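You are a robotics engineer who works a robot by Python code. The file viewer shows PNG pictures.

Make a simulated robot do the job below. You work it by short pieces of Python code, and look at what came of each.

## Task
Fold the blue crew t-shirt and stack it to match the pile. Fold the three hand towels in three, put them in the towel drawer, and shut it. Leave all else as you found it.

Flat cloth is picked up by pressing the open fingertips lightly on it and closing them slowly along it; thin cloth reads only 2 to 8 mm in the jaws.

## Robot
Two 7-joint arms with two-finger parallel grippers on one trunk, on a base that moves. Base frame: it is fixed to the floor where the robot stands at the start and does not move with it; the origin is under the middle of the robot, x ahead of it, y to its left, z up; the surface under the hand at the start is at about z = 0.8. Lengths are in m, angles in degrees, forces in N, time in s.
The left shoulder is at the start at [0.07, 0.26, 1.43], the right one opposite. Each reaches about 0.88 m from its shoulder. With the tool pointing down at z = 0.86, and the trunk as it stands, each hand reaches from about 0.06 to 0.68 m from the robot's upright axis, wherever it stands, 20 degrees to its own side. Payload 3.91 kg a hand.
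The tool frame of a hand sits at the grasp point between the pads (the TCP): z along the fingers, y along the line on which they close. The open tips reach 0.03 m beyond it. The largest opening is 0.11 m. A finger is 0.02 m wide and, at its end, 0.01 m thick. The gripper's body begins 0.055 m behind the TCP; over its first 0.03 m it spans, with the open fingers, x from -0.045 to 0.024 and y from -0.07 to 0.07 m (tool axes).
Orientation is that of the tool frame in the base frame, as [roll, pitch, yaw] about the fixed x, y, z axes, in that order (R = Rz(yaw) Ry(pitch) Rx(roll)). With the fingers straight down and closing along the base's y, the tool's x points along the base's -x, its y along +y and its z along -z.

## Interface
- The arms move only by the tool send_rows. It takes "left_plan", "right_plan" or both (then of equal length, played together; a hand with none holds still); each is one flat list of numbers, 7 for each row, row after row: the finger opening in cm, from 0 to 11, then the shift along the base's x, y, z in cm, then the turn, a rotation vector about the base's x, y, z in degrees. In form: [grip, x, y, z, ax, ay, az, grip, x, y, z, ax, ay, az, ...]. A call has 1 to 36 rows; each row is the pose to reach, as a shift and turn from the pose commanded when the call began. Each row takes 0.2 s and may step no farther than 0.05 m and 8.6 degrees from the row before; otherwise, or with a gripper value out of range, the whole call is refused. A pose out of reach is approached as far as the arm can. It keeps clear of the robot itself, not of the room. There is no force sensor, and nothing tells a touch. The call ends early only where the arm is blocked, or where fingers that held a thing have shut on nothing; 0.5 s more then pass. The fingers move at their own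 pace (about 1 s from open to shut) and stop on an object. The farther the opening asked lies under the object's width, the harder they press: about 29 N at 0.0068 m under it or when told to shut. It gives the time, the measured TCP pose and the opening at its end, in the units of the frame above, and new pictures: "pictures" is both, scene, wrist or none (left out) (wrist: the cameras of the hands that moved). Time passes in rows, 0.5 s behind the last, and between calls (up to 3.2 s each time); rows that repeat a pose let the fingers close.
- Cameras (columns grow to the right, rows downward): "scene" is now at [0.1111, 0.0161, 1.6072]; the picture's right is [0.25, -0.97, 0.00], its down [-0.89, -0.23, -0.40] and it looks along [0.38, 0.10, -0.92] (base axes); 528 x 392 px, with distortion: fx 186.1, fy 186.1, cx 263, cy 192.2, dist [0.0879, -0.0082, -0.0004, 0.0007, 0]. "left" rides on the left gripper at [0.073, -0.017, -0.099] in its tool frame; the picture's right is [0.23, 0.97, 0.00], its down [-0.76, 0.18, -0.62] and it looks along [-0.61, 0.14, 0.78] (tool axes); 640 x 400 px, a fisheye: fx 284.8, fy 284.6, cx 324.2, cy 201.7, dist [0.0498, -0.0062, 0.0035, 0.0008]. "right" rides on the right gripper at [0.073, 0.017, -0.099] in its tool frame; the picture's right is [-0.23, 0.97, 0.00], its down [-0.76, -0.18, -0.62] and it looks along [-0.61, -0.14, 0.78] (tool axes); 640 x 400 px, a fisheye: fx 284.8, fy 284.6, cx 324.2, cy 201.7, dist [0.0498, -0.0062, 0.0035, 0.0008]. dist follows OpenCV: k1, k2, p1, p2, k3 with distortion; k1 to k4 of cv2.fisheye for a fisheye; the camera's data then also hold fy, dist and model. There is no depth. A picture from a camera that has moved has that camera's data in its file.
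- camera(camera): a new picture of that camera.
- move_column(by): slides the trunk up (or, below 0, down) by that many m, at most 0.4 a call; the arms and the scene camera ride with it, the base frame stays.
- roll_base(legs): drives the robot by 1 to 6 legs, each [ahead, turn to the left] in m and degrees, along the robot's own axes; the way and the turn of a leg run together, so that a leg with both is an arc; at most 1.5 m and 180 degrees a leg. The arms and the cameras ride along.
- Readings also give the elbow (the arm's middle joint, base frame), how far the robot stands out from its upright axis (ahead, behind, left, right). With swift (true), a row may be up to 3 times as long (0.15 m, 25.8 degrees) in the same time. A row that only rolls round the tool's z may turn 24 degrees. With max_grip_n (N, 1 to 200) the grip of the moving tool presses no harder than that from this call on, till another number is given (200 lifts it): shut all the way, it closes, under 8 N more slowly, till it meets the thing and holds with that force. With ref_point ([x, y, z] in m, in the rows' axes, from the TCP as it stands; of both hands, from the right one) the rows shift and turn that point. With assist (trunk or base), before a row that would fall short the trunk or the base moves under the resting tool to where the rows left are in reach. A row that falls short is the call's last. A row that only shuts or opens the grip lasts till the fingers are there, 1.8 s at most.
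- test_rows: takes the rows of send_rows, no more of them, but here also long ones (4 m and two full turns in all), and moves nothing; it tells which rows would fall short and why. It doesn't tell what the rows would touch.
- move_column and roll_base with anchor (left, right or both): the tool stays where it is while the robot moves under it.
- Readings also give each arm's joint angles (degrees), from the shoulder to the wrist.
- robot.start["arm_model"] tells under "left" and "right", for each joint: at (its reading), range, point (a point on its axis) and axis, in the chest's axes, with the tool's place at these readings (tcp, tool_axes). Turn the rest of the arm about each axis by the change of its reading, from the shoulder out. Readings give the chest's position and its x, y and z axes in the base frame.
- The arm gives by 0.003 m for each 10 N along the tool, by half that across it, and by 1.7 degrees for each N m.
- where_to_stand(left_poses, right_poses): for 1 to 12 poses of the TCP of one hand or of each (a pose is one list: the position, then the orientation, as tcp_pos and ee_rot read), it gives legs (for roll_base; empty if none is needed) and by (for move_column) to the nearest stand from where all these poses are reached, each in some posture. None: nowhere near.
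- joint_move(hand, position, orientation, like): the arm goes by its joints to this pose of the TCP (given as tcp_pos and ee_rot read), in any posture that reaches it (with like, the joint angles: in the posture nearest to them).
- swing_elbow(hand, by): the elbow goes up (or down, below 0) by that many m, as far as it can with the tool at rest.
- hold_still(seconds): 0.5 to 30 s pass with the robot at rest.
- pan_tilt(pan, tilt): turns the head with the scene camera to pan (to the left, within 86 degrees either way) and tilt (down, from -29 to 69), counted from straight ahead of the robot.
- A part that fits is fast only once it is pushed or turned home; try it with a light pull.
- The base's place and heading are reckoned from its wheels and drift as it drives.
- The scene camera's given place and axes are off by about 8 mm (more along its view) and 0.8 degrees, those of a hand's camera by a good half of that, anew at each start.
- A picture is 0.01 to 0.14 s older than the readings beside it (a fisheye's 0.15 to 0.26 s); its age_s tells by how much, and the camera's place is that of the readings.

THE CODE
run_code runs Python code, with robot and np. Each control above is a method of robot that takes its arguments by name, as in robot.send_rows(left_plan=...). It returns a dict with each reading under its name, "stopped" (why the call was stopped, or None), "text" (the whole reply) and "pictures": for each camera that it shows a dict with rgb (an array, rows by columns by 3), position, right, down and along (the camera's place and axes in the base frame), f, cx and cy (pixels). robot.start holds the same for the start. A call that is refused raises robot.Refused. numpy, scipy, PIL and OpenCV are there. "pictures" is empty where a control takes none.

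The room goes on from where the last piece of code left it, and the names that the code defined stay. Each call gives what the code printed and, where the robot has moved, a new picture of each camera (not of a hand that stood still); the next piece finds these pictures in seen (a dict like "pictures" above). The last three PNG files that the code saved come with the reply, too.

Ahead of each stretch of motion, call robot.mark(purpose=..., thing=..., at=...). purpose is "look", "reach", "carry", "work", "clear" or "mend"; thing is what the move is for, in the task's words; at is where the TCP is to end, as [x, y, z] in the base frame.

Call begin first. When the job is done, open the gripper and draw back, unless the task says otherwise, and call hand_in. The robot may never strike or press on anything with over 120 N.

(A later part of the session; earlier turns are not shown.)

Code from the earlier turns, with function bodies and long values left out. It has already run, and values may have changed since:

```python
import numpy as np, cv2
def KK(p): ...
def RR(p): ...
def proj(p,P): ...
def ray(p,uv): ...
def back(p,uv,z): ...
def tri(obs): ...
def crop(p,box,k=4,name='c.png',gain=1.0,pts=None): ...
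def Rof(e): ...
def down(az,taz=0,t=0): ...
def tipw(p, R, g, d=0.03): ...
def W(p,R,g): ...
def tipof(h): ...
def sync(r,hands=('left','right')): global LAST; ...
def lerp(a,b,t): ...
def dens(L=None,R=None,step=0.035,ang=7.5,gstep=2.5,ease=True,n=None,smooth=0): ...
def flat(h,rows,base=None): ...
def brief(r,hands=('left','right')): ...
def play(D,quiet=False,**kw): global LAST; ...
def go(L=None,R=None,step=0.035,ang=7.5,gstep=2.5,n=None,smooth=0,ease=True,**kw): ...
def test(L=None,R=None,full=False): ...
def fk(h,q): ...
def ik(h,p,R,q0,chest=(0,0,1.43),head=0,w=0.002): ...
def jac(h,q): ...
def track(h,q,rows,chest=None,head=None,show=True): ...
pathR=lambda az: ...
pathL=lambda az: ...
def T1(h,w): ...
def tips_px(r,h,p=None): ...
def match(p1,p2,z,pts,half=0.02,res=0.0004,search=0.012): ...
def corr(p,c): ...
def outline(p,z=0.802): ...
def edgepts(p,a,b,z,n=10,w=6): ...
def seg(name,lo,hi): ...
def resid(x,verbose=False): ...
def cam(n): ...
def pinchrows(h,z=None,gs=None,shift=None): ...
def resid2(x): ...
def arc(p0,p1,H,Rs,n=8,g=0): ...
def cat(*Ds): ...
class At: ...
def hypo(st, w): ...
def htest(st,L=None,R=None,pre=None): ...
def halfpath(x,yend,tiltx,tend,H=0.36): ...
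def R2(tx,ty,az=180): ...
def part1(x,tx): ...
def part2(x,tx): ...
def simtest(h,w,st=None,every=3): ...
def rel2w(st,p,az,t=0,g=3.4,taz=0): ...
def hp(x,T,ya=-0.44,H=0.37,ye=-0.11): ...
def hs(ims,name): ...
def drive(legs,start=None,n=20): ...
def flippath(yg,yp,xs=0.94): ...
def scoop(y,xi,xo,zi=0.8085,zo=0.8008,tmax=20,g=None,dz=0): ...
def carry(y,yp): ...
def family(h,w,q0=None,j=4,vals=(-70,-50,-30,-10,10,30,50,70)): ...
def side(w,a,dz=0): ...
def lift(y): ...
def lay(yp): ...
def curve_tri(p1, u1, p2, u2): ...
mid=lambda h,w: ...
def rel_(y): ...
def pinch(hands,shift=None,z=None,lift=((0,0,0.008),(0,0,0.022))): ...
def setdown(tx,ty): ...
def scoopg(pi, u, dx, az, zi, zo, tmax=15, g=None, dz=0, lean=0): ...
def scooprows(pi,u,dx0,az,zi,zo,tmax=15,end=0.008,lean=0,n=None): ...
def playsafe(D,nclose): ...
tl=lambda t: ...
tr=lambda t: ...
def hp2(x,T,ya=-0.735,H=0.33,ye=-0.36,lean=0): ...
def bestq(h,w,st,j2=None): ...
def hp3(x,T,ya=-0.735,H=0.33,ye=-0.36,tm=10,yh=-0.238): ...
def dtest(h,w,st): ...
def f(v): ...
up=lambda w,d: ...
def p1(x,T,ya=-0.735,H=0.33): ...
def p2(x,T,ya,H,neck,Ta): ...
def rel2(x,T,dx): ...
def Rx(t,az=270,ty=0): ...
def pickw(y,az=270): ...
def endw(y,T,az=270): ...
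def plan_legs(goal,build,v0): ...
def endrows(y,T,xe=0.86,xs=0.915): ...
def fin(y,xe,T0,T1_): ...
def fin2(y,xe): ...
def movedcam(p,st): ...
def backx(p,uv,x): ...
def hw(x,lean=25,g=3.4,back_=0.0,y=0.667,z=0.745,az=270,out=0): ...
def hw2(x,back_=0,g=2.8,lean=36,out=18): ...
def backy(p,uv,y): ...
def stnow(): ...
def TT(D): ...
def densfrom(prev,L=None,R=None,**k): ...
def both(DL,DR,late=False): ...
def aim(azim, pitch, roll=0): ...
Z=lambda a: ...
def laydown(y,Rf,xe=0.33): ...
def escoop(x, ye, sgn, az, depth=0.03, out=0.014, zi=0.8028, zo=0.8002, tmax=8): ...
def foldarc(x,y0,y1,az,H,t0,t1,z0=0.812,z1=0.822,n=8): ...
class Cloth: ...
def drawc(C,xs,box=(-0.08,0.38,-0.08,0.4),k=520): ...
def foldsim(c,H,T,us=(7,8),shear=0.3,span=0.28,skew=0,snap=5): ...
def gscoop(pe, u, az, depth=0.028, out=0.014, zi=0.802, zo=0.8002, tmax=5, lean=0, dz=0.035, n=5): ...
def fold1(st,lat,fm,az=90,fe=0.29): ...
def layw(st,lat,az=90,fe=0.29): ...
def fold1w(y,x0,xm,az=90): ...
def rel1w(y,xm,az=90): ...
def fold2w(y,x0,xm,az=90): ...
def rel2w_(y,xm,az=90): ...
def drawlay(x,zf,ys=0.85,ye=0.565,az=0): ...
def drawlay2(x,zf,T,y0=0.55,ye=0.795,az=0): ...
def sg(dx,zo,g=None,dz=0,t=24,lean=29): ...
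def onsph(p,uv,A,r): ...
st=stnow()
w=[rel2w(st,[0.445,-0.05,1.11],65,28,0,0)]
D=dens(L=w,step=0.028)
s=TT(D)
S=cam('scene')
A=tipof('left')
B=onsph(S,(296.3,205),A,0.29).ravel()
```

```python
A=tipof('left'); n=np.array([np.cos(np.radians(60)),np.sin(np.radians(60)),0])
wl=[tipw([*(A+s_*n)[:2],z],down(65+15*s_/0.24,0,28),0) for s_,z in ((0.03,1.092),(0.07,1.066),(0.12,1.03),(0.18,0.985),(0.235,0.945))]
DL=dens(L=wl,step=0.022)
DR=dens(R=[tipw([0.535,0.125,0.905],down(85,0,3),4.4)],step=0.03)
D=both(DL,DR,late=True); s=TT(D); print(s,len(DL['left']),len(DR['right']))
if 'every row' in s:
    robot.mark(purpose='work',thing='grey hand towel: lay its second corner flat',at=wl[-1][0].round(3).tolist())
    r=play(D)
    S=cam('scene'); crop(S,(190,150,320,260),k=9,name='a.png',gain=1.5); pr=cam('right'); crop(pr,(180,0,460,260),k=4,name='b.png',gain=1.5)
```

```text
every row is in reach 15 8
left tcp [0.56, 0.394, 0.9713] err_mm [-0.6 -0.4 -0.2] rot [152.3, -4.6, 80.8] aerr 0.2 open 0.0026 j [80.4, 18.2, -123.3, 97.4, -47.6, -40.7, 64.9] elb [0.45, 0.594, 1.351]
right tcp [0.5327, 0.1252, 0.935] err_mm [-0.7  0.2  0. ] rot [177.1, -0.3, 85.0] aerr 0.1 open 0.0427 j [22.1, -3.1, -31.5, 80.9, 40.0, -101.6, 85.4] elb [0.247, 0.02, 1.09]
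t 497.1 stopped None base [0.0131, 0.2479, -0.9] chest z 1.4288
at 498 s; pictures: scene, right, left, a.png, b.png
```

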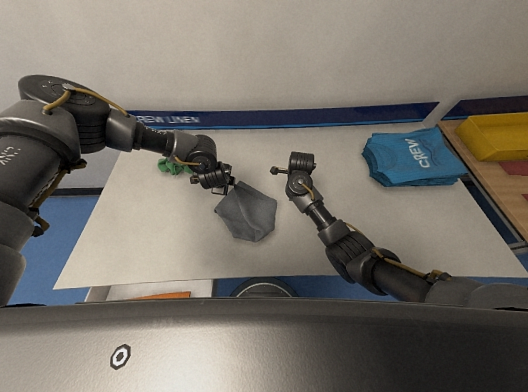

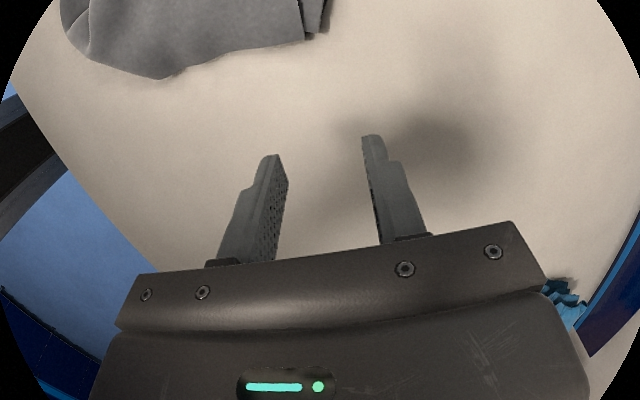

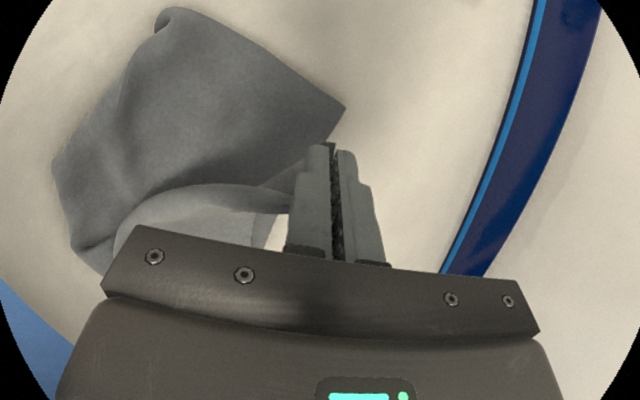

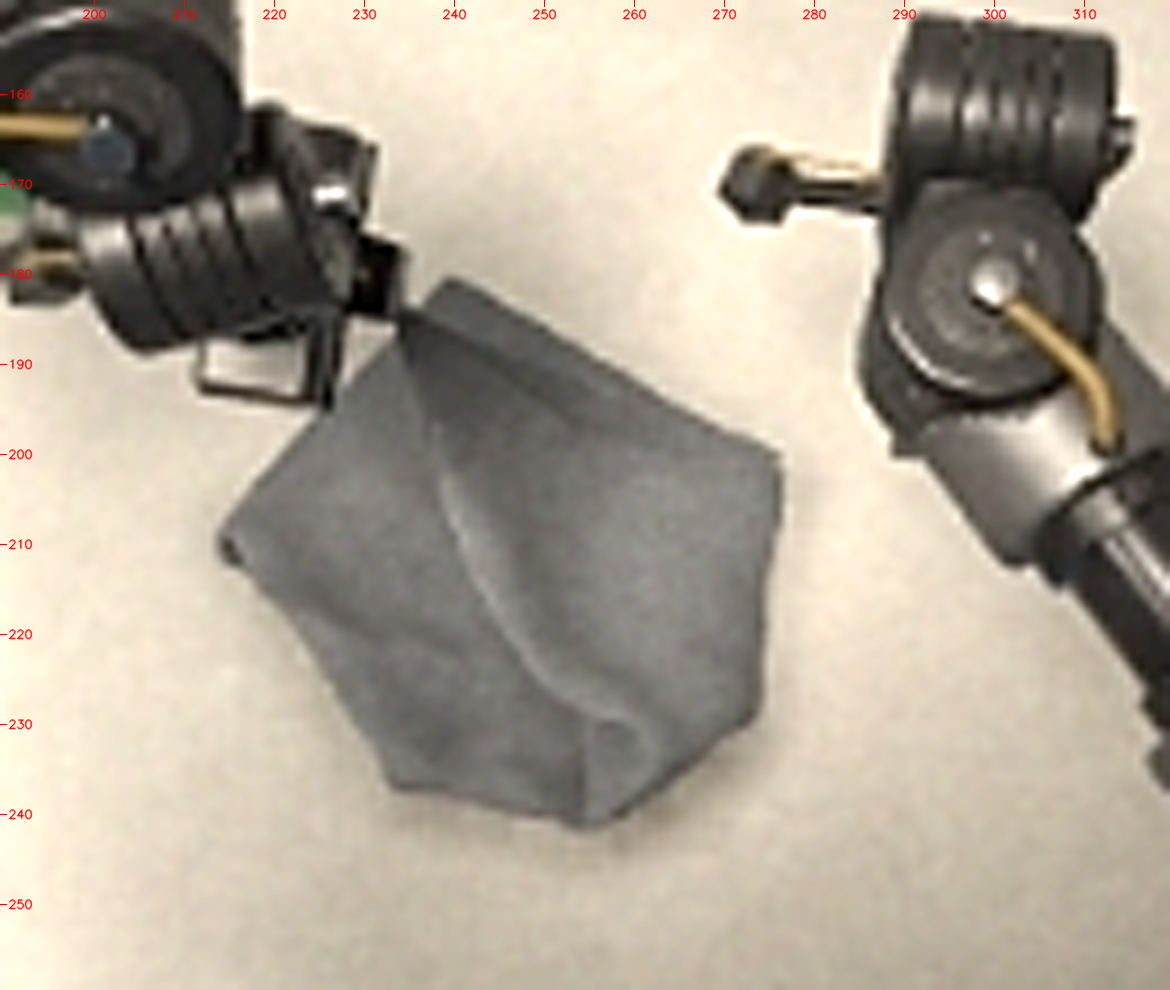

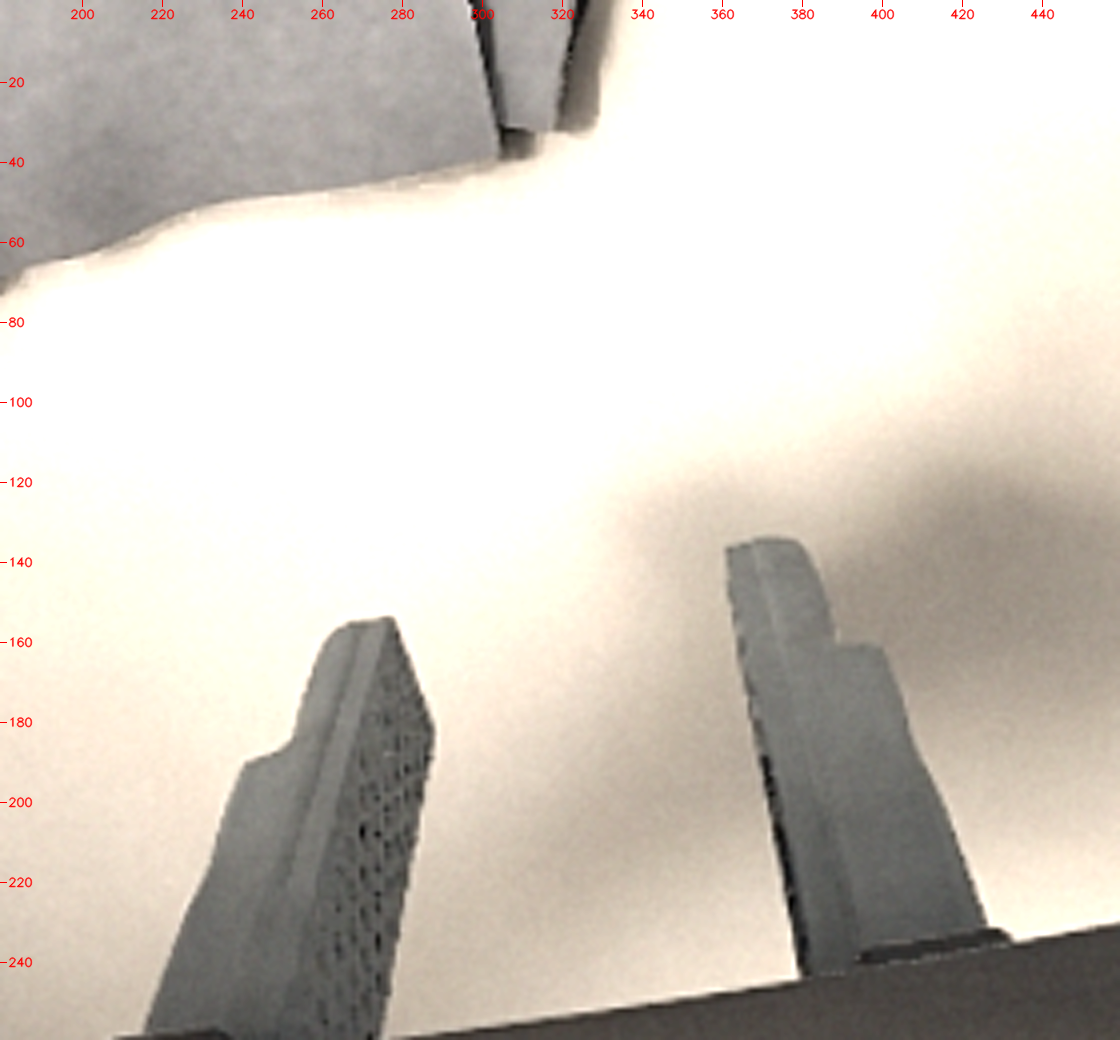

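```python
S=cam('scene'); pr=cam('right')
crop(pr,(140,0,350,90),k=6,name='b.png',gain=1.3)
for nm,uv in (('B',(304,39)),('short',(297,0)),('loop end',(318,32)),('loop in',(305,31)),('loop up',(325,0)),('long1',(280,44)),('long2',(240,49)),('long3',(200,62)),('bend',(160,79))):
    print(nm,[back(pr,uv,z)[:2].round(4) for z in (0.803,0.812,0.82)])
print(tri([(S,(276.5,203)),(pr,(304,39))]),tri([(S,(276,199.7)),(pr,(318,32))]),tri([(S,(273.5,229)),(pr,(160,79))]))
print(pr['position'])
crop(S,(245,180,290,235),k=18,name='a.png',gain=1.6)
```

```text
B [array([0.5402, 0.1798]), array([0.5408, 0.1805]), array([0.5412, 0.1811])]
short [array([0.5454, 0.2105]), array([0.5458, 0.2101]), array([0.546 , 0.2096])]
loop end [array([0.5523, 0.1815]), array([0.5524, 0.1821]), array([0.5524, 0.1827])]
loop in [array([0.5431, 0.1856]), array([0.5435, 0.186 ]), array([0.5439, 0.1864])]
loop up [array([0.5652, 0.2037]), array([0.5648, 0.2035]), array([0.5644, 0.2033])]
long1 [array([0.5213, 0.1826]), array([0.5225, 0.1831]), array([0.5236, 0.1836])]
long2 [array([0.49  , 0.1909]), array([0.4924, 0.1912]), array([0.4946, 0.1914])]
long3 [array([0.4542, 0.1952]), array([0.458 , 0.1953]), array([0.4614, 0.1954])]
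bend [array([0.4129, 0.1986]), array([0.4183, 0.1985]), array([0.4231, 0.1985])]
(array([0.5405, 0.18  , 0.8074]), [[-0.0, 0.0], [0.1, 0.2]]) (array([0.5524, 0.1824, 0.8185]), [[-0.0, 0.0], [0.1, 0.2]]) (array([0.4142, 0.1991, 0.8049]), [[0.1, 0.0], [-0.2, -0.6]])
[0.5541 0.1978 1.039 ]
at 498 s; pictures: b.png, a.png
```

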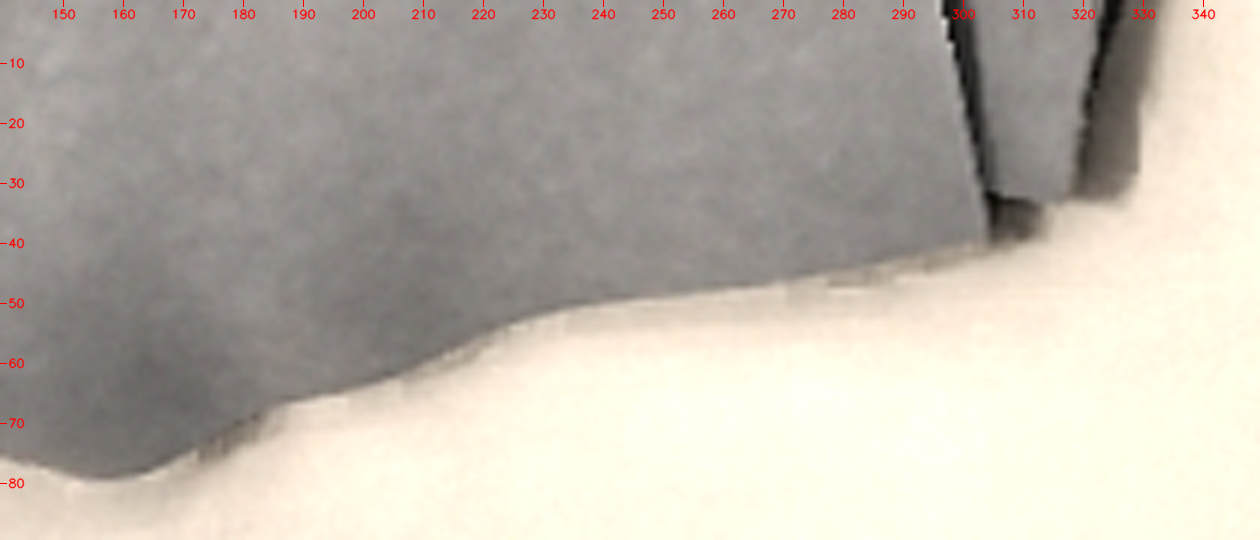

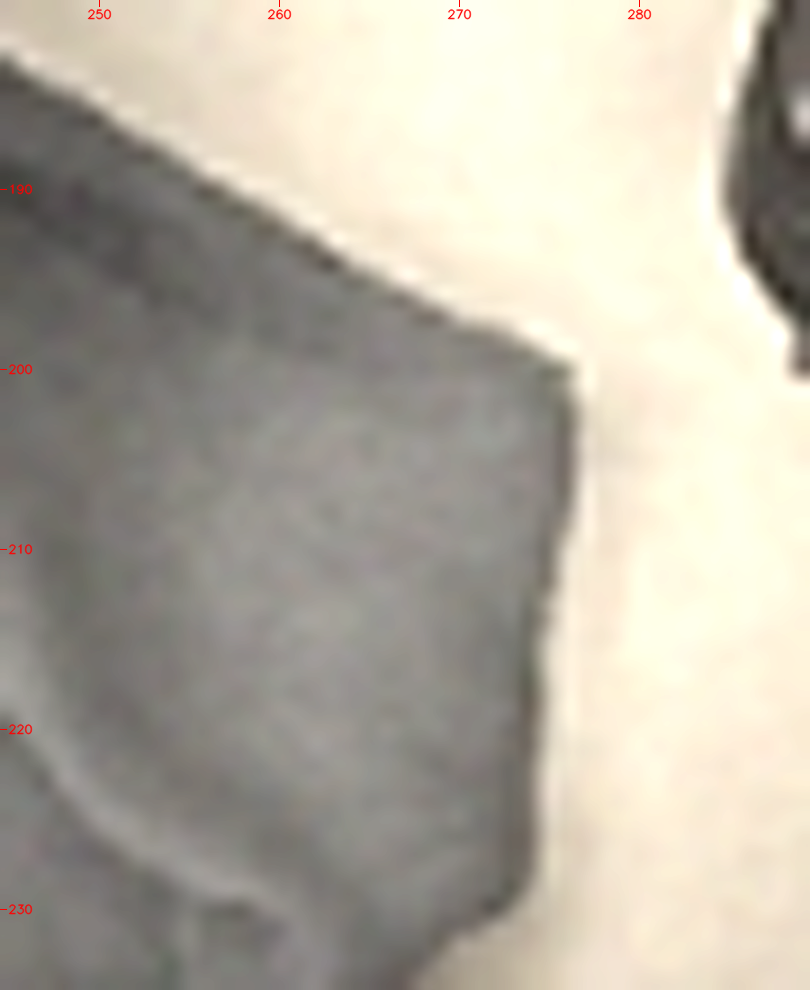

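```python
wl=[tipw([0.545,0.33,1.0],down(76,0,28),0),tipw([0.50,0.245,1.07],down(70,0,28),0),tipw([0.455,0.185,1.10],down(65,0,28),0)]
DL=dens(L=wl,step=0.03,smooth=1)
DR=dens(R=[tipw([0.515,-0.03,0.885],down(85,0,3),4.4)],step=0.035)
D=both(DL,DR); s=TT(D); print(s,len(DL['left']),len(DR['right']))
if 'every row' in s:
    robot.mark(purpose='mend',thing='grey hand towel: free its second corner',at=wl[-1][0].round(3).tolist())
    r=play(D)
    S=cam('scene'); crop(S,(200,150,330,260),k=9,name='a.png',gain=1.5)
```

```text
every row is in reach 11 6
left tcp [0.4401, 0.184, 1.127] err_mm [-0.8 -1.   0.5] rot [154.3, -11.5, 67.6] aerr 0.1 open 0.0026 j [103.5, -20.5, -116.4, 108.8, -74.5, -19.3, 105.7] elb [0.424, 0.343, 1.495]
right tcp [0.5133, -0.0307, 0.915] err_mm [-0.1 -0.7  0. ] rot [177.0, -0.3, 85.1] aerr 0.1 open 0.0427 j [14.9, 4.1, -11.6, 87.8, 36.7, -100.8, 68.4] elb [0.206, -0.036, 1.071]
t 500.3 stopped None base [0.0131, 0.2479, -0.9] chest z 1.428
at 500 s; pictures: scene, right, left, a.png
```

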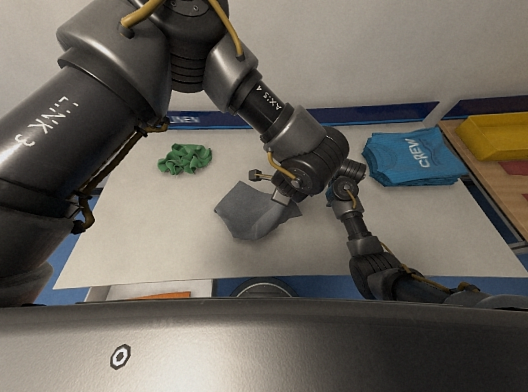

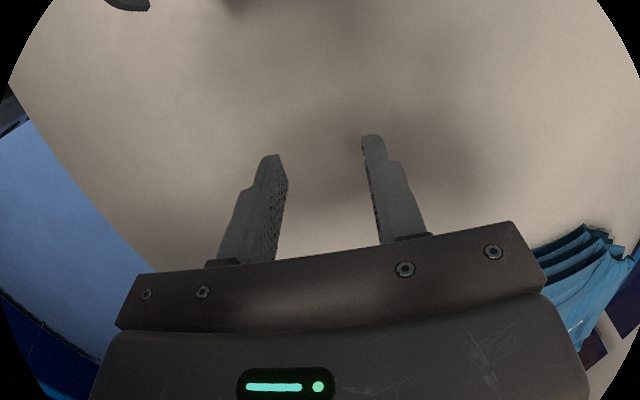

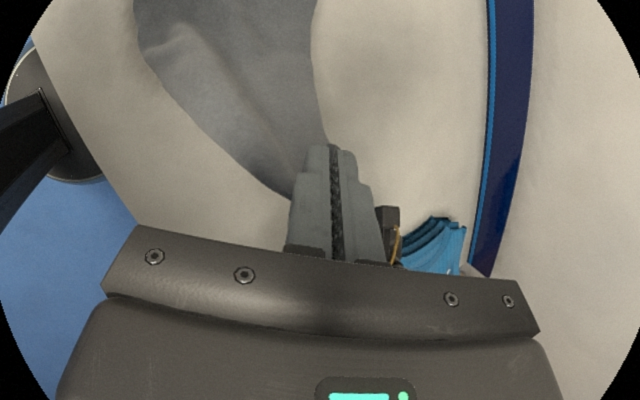

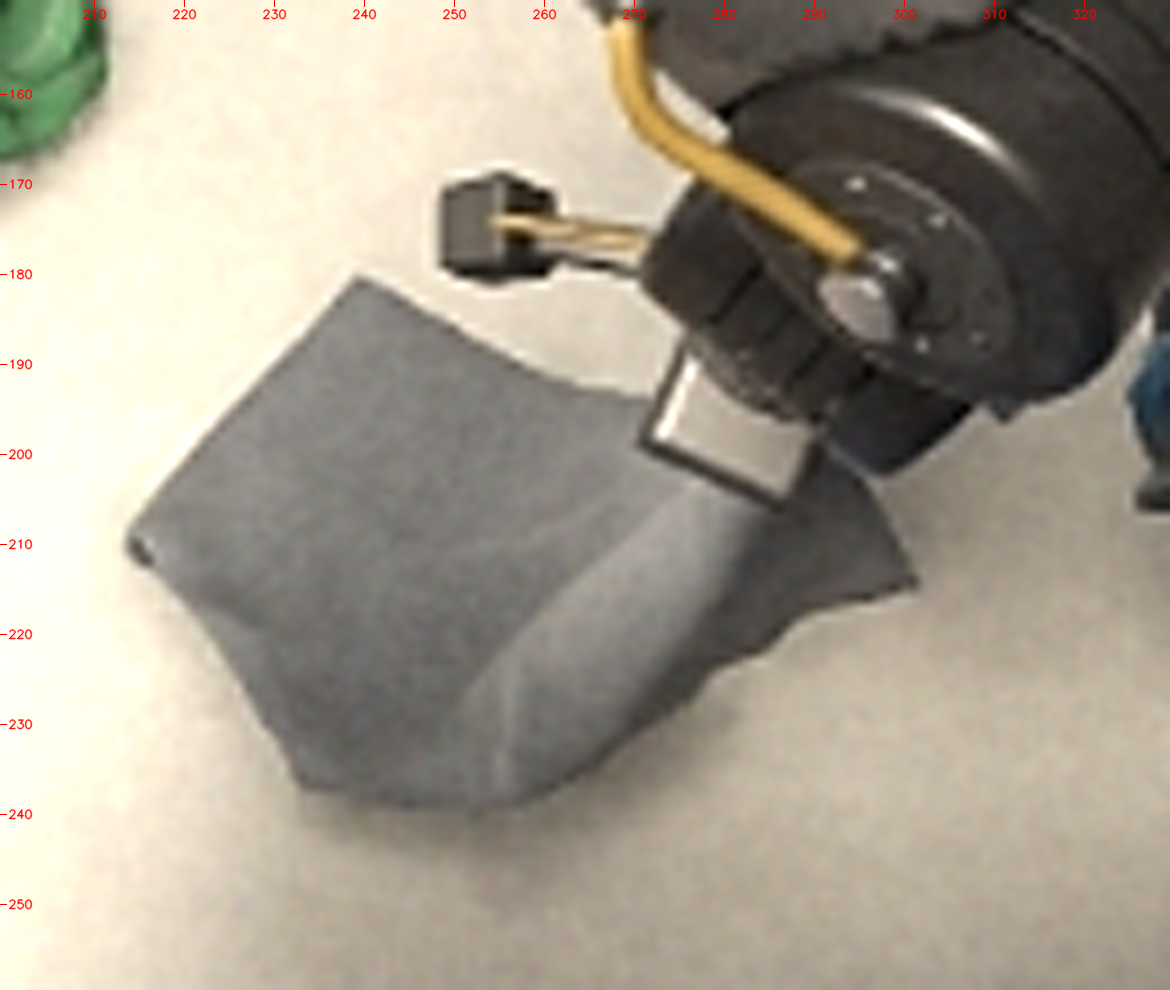

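```python
S=cam('scene'); crop(S,(250,180,320,245),k=15,name='a.png',gain=1.6); A=tipof('left'); print(A)
```

```text
[0.455 0.185 1.1  ]
at 503 s; pictures: a.png
```

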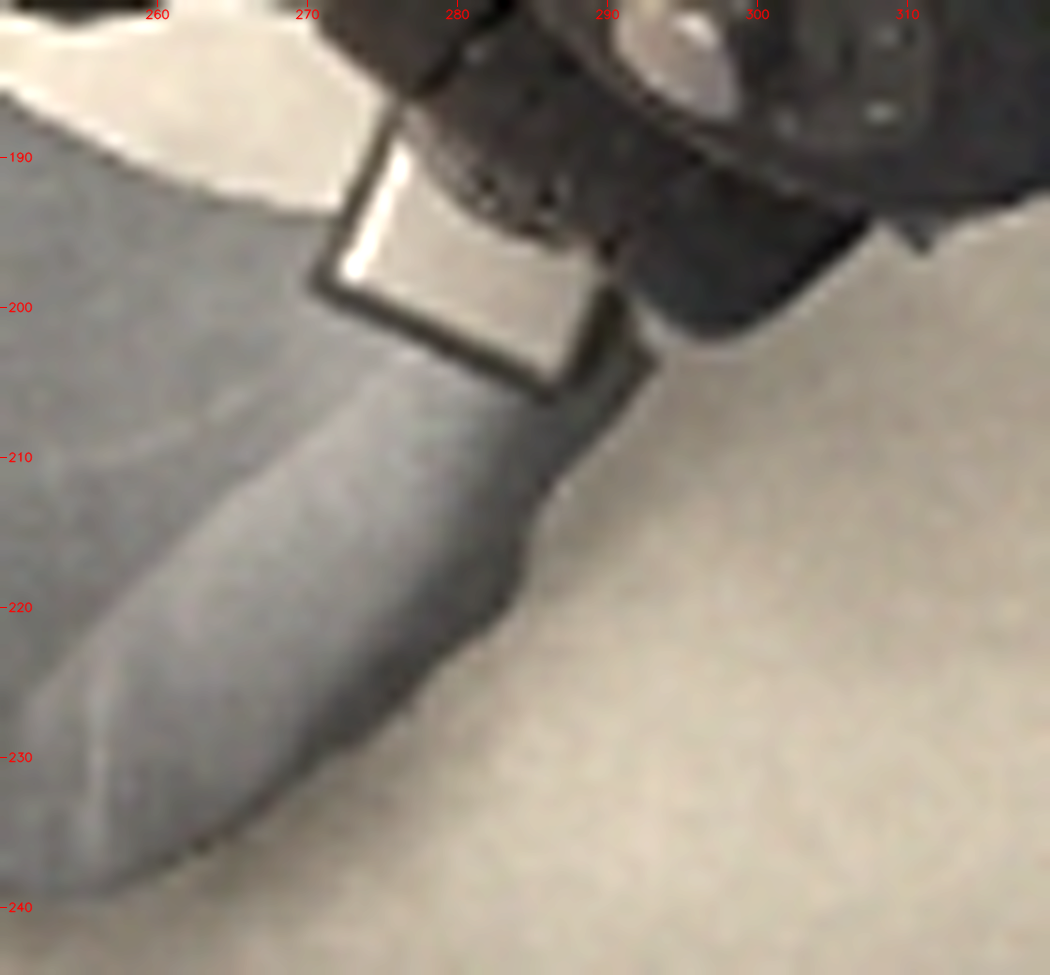

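```python
wl=[tipw(p,down(az,0,28),0) for p,az in (([0.457,0.188,1.081],65),([0.469,0.205,1.062],66),([0.484,0.23,1.04],68),([0.497,0.26,1.012],70),([0.503,0.292,0.982],72))]
DL=dens(L=wl,step=0.016)
DR=dens(R=[tipw([0.525,0.105,0.865],down(88,0,3),4.3)],step=0.03)
DL={'left':DL['left']+[DL['left'][-1]]*2}
D=both(DL,DR,late=True); s=TT(D); print(s,len(DL['left']),len(DR['right']))
if 'every row' in s:
    robot.mark(purpose='work',thing='grey hand towel: lay its second corner flat',at=wl[-1][0].round(3).tolist())
    r=play(D)
    S=cam('scene'); crop(S,(200,150,330,260),k=9,name='a.png',gain=1.5); pr=cam('right'); crop(pr,(180,0,460,260),k=4,name='b.png',gain=1.3)
```

```text
every row is in reach 14 6
left tcp [0.4882, 0.2915, 1.0092] err_mm [-0.7 -0.5  0.7] rot [153.3, -8.4, 74.0] aerr 0.1 open 0.0026 j [87.3, -3.5, -128.1, 105.3, -63.7, -38.4, 93.0] elb [0.463, 0.453, 1.393]
right tcp [0.5231, 0.105, 0.8953] err_mm [-0.3 -0.   0.3] rot [176.8, 0.0, 88.0] aerr 0.2 open 0.0427 j [18.2, -4.3, -25.8, 77.9, 38.9, -94.2, 78.3] elb [0.225, 0.026, 1.081]
t 506.6 stopped None base [0.0131, 0.2479, -0.9] chest z 1.4297
at 507 s; pictures: scene, right, left, a.png, b.png
```

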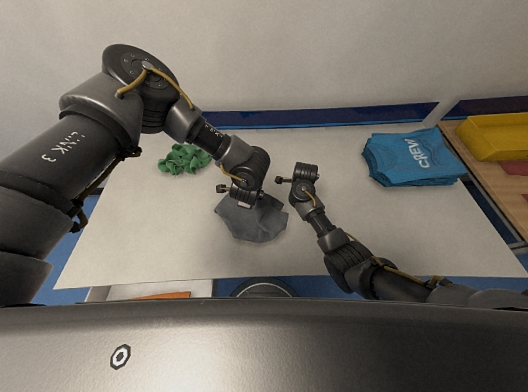

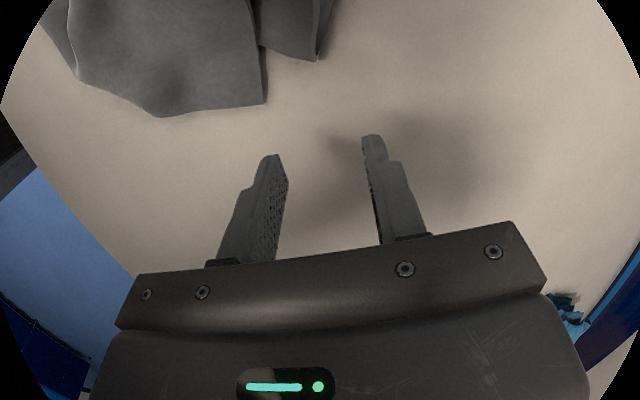

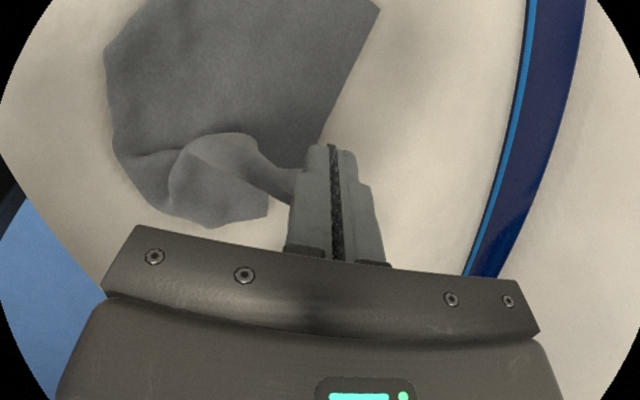

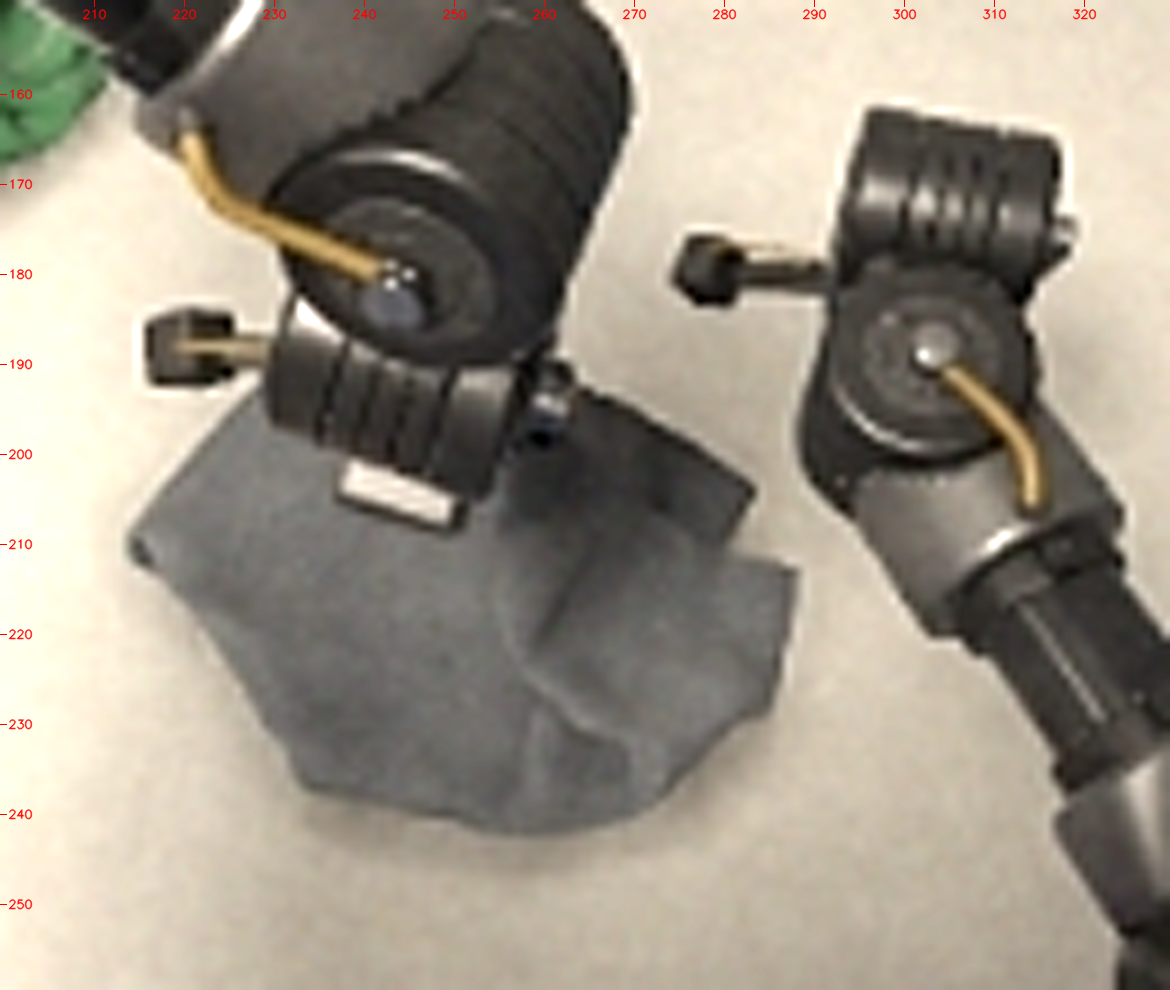

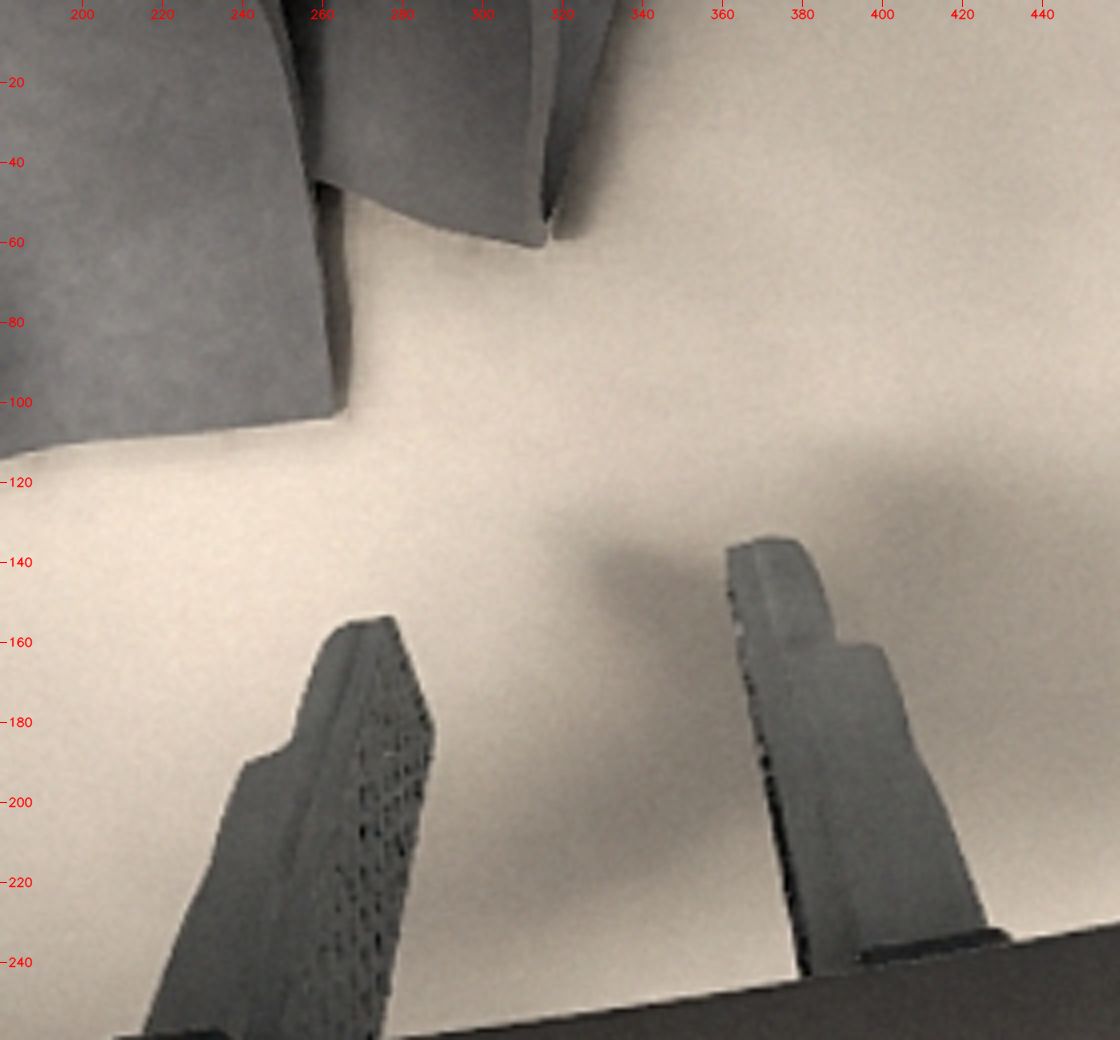

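```python
for nm,uv in (('B',(263,103)),('short',(256,44)),('long',(200,110)),('loop',(315,61)),('loop2',(285,54))):
    print(nm,[back(pr,uv,z)[:2].round(4) for z in (0.804,0.812)])
print(tri([(S,(288.3,212.6)),(pr,(263,103))]))
Bc=back(pr,(263,103),0.804)[:2]; e=back(pr,(256,44),0.808)[:2]-Bc; aze=np.degrees(np.arctan2(e[1],e[0])); print(aze)
pe=Bc+0.015*e/np.linalg.norm(e)
pre,dn,rows=gscoop(pe,aze-90,aze,depth=0.026,out=0.014)
D0=dens(R=[pre,dn],step=0.02,smooth=1)
D=cat(D0,{'right':rows+[up(rows[-1],(0,0,0.008)),up(rows[-1],(0,0,0.022))]}); print(len(D0['right']),TT(D))
```

```text
B [array([0.4899, 0.1284]), array([0.492 , 0.1305])]
short [array([0.4997, 0.1689]), array([0.5013, 0.1693])]
long [array([0.4435, 0.1393]), array([0.4474, 0.1409])]
loop [array([0.5331, 0.1462]), array([0.5334, 0.1475])]
loop2 [array([0.5156, 0.1564]), array([0.5166, 0.1574])]
(array([0.4908, 0.1283, 0.8069]), [[-0.2, 0.0], [0.6, 1.1]])
75.42652848555676
6 every row is in reach
at 507 s; pictures: scene
```

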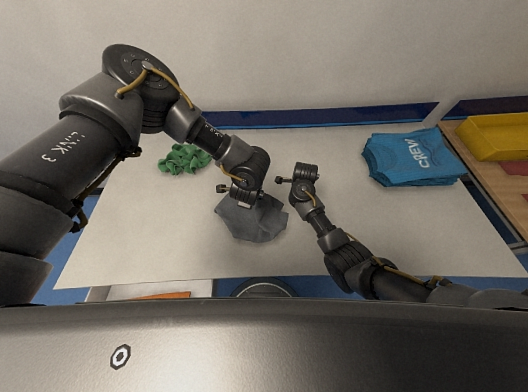

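```python
robot.mark(purpose='reach',thing='second corner of the grey hand towel',at=rows[-1][0].round(3).tolist())
r=playsafe(D,len(D0['right'])+len(rows))
pr=cam('right'); crop(pr,(180,0,460,260),k=4,name='b.png',gain=1.3)
```

```text
right tcp [0.4729, 0.1475, 0.8523] err_mm [-0.6 -0.7 -0.4] rot [-175.2, 0.0, 75.4] aerr 0.2 open 0.0026 j [13.4, -7.5, -21.5, 75.1, 13.3, -94.2, 113.1] elb [0.196, 0.045, 1.072]
t 511.3 stopped None base [0.013, 0.2479, -0.9] chest z 1.4285
at 511 s; pictures: scene, right, b.png
```

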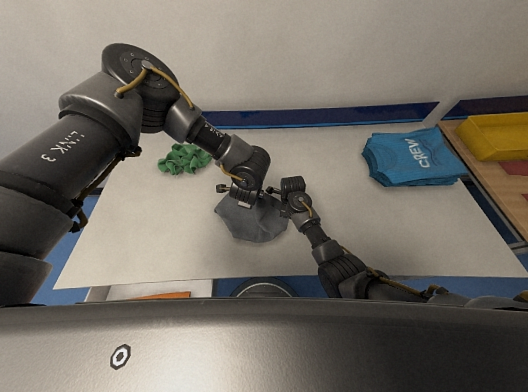

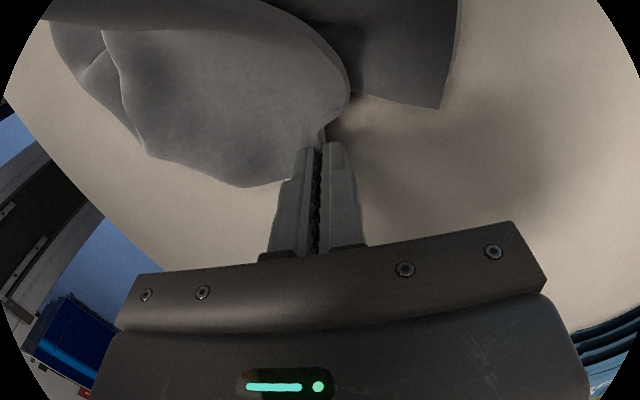

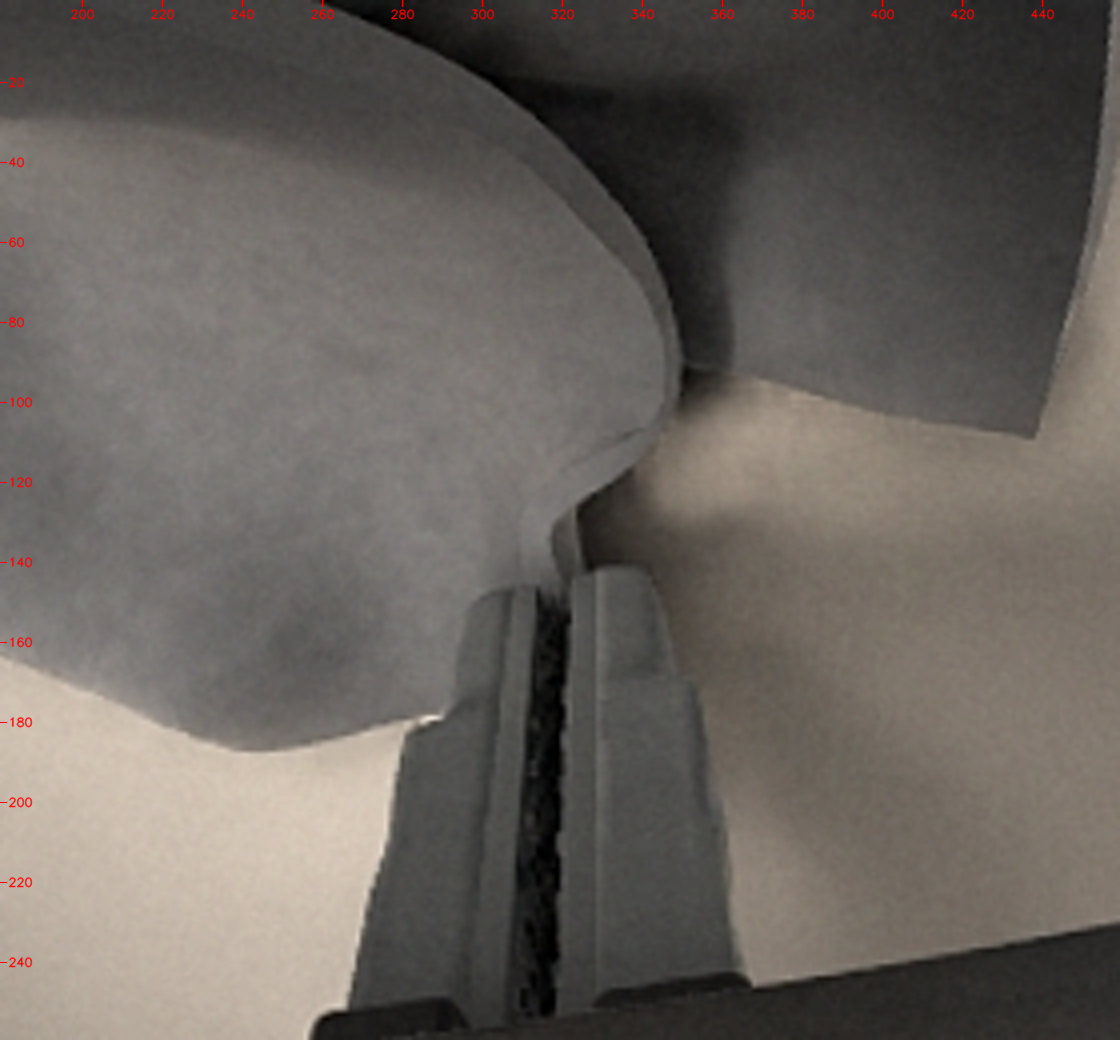

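```python
st=(0.013,0.248,0,0)
hw_=0.124
WL=[tipw([0.51,0.335,1.01],down(80,0,28),0),rel2w(st,[0.535,hw_,1.12],90,42,0),rel2w(st,[0.62,hw_,1.33],90,70,0)]
WR=[tipw([0.49,0.135,0.93],down(82,0,14),0),rel2w(st,[0.535,-hw_,1.11],90,42,0),rel2w(st,[0.62,-hw_,1.33],90,70,0)]
D=dens(L=WL,R=WR,smooth=1); print(len(D['left']),TT(D))
tp=lambda w:w[0]+w[1].apply([0,0,0.03])
print([round(float(np.linalg.norm(tp(a)-tp(b))),3) for a,b in zip(D['left'],D['right'])])
D2=densfrom(D,L=layw(st,hw_),R=layw(st,-hw_)); print(len(D2['left']),TT(cat(D,D2)))
D3=densfrom(D2,L=fold1w(0.248+hw_,0.30,0.555),R=fold1w(0.248-hw_,0.30,0.555)); print(TT(cat(D,D2,D3)))
```

```text
16 every row is in reach
[0.214, 0.211, 0.213, 0.217, 0.222, 0.227, 0.233, 0.24, 0.246, 0.248, 0.248, 0.248, 0.248, 0.248, 0.248, 0.248]
25 every row is in reach
every row is in reach
at 511 s; pictures: scene
```

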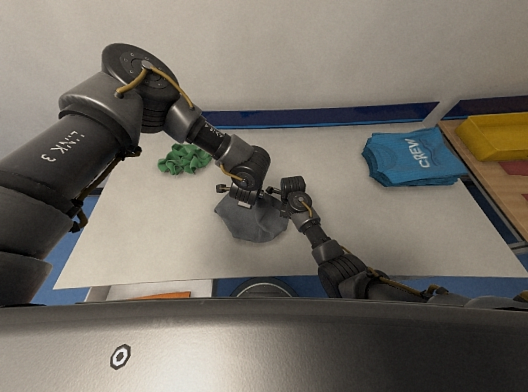

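```python
robot.mark(purpose='work',thing='grey hand towel: hang it out flat',at=WL[-1][0].round(3).tolist())
r=play(D)
S=cam('scene'); crop(S,(160,40,380,260),k=5,name='a.png',gain=1.4)
```

```text
left tcp [0.6047, 0.3716, 1.3405] err_mm [-0.1 -0.4  0.2] rot [110.1, 0.1, 90.0] aerr 0.1 open 0.0026 j [129.1, -1.3, -135.4, 126.8, -74.8, -49.9, 134.7] elb [0.395, 0.471, 1.65]
right tcp [0.6044, 0.1237, 1.3406] err_mm [-0.4 -0.3  0.3] rot [109.9, -0.1, 90.1] aerr 0.2 open 0.0026 j [50.7, 18.3, -46.1, 126.1, -8.2, -99.1, 146.6] elb [0.376, -0.115, 1.213]
t 515.0 stopped None base [0.0131, 0.2479, -0.9] chest z 1.4284
at 515 s; pictures: scene, right, left, a.png
```

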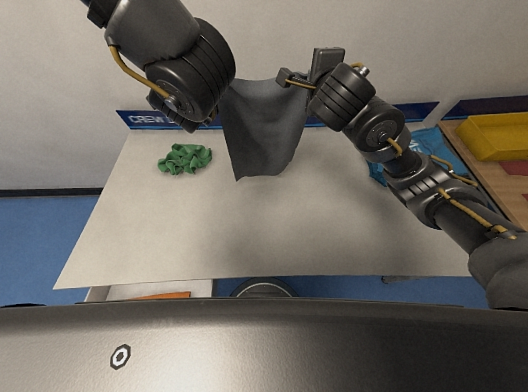

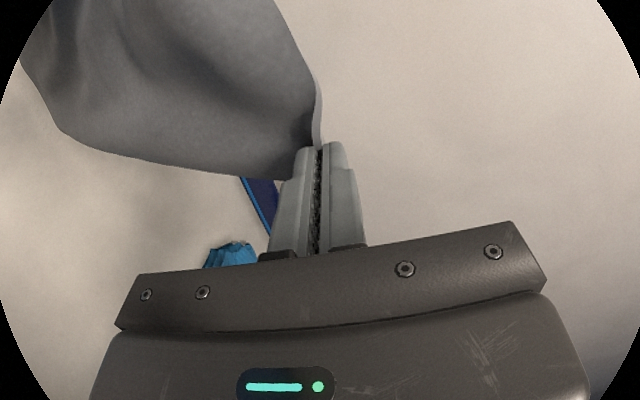

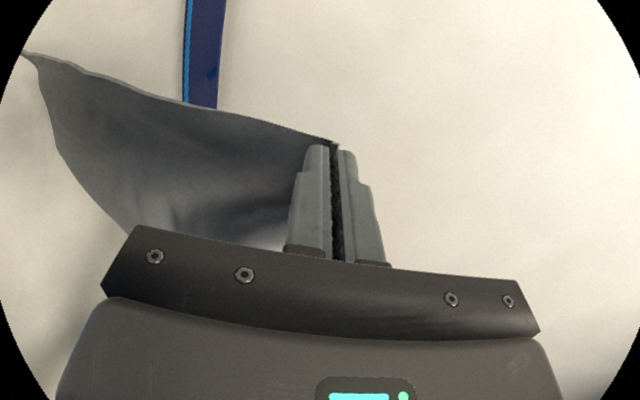

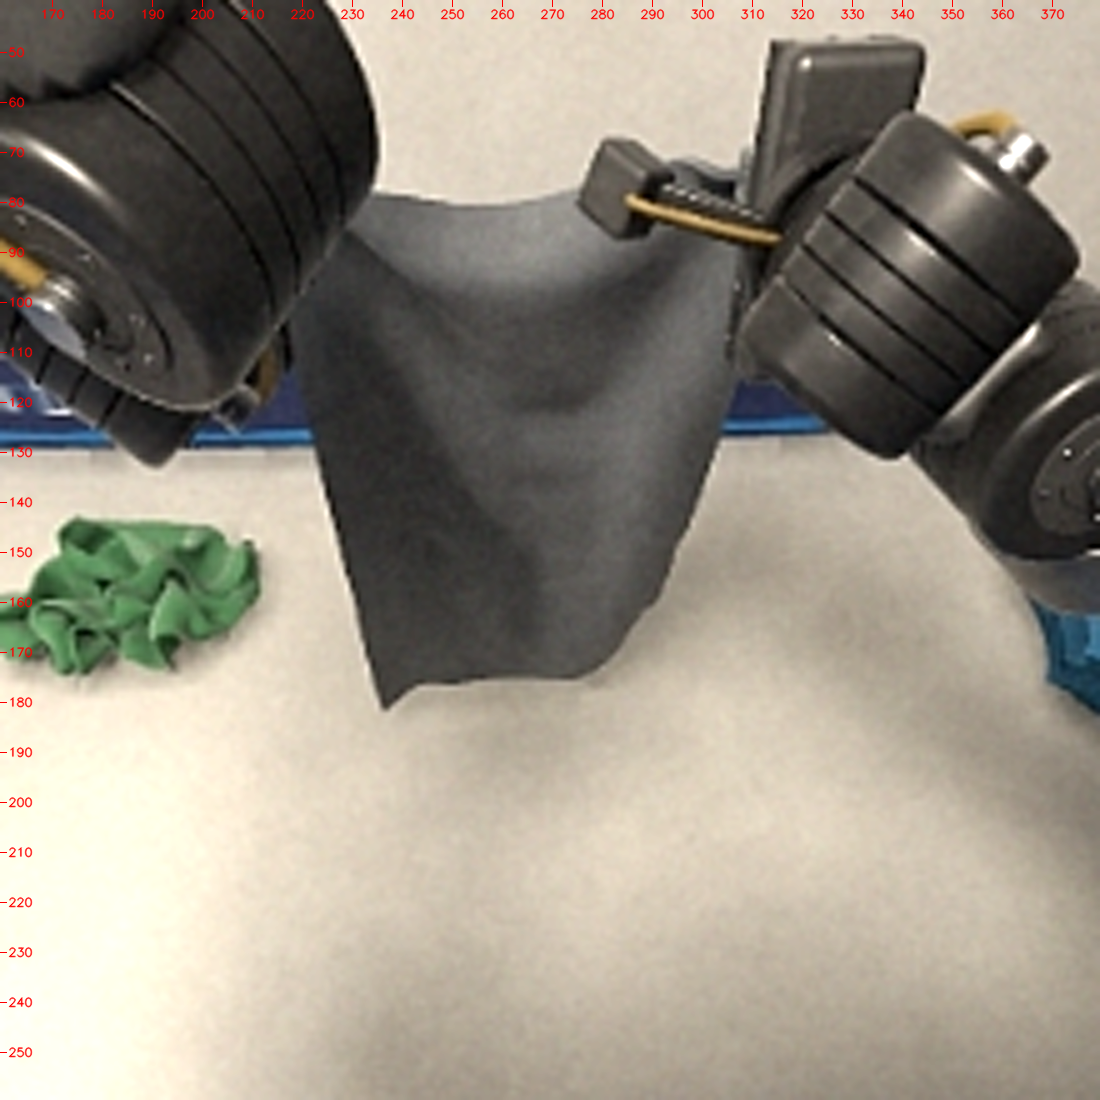

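```python
S=cam('scene'); crop(S,(200,60,330,200),k=8,name='a.png',gain=1.5); pr=cam('right'); pl=cam('left')
hs([pl['rgb'],pr['rgb']],'b.png')
def onx(p,uv,x):
    d_=ray(p,uv).ravel(); o=np.array(p['position']); return o+d_*(x-o[0])/d_[0]
for uv in [(237,181),(260,175),(278,173),(292,158),(258,80)]: print(uv,onx(S,uv,0.633).round(3))
```

```text
(237, 181) [0.633 0.365 0.861]
(260, 175) [0.633 0.255 0.907]
(278, 173) [0.633 0.175 0.921]
(292, 158) [0.633 0.126 1.021]
(258, 80) [0.633 0.254 1.32 ]
at 519 s; pictures: a.png, b.png
```

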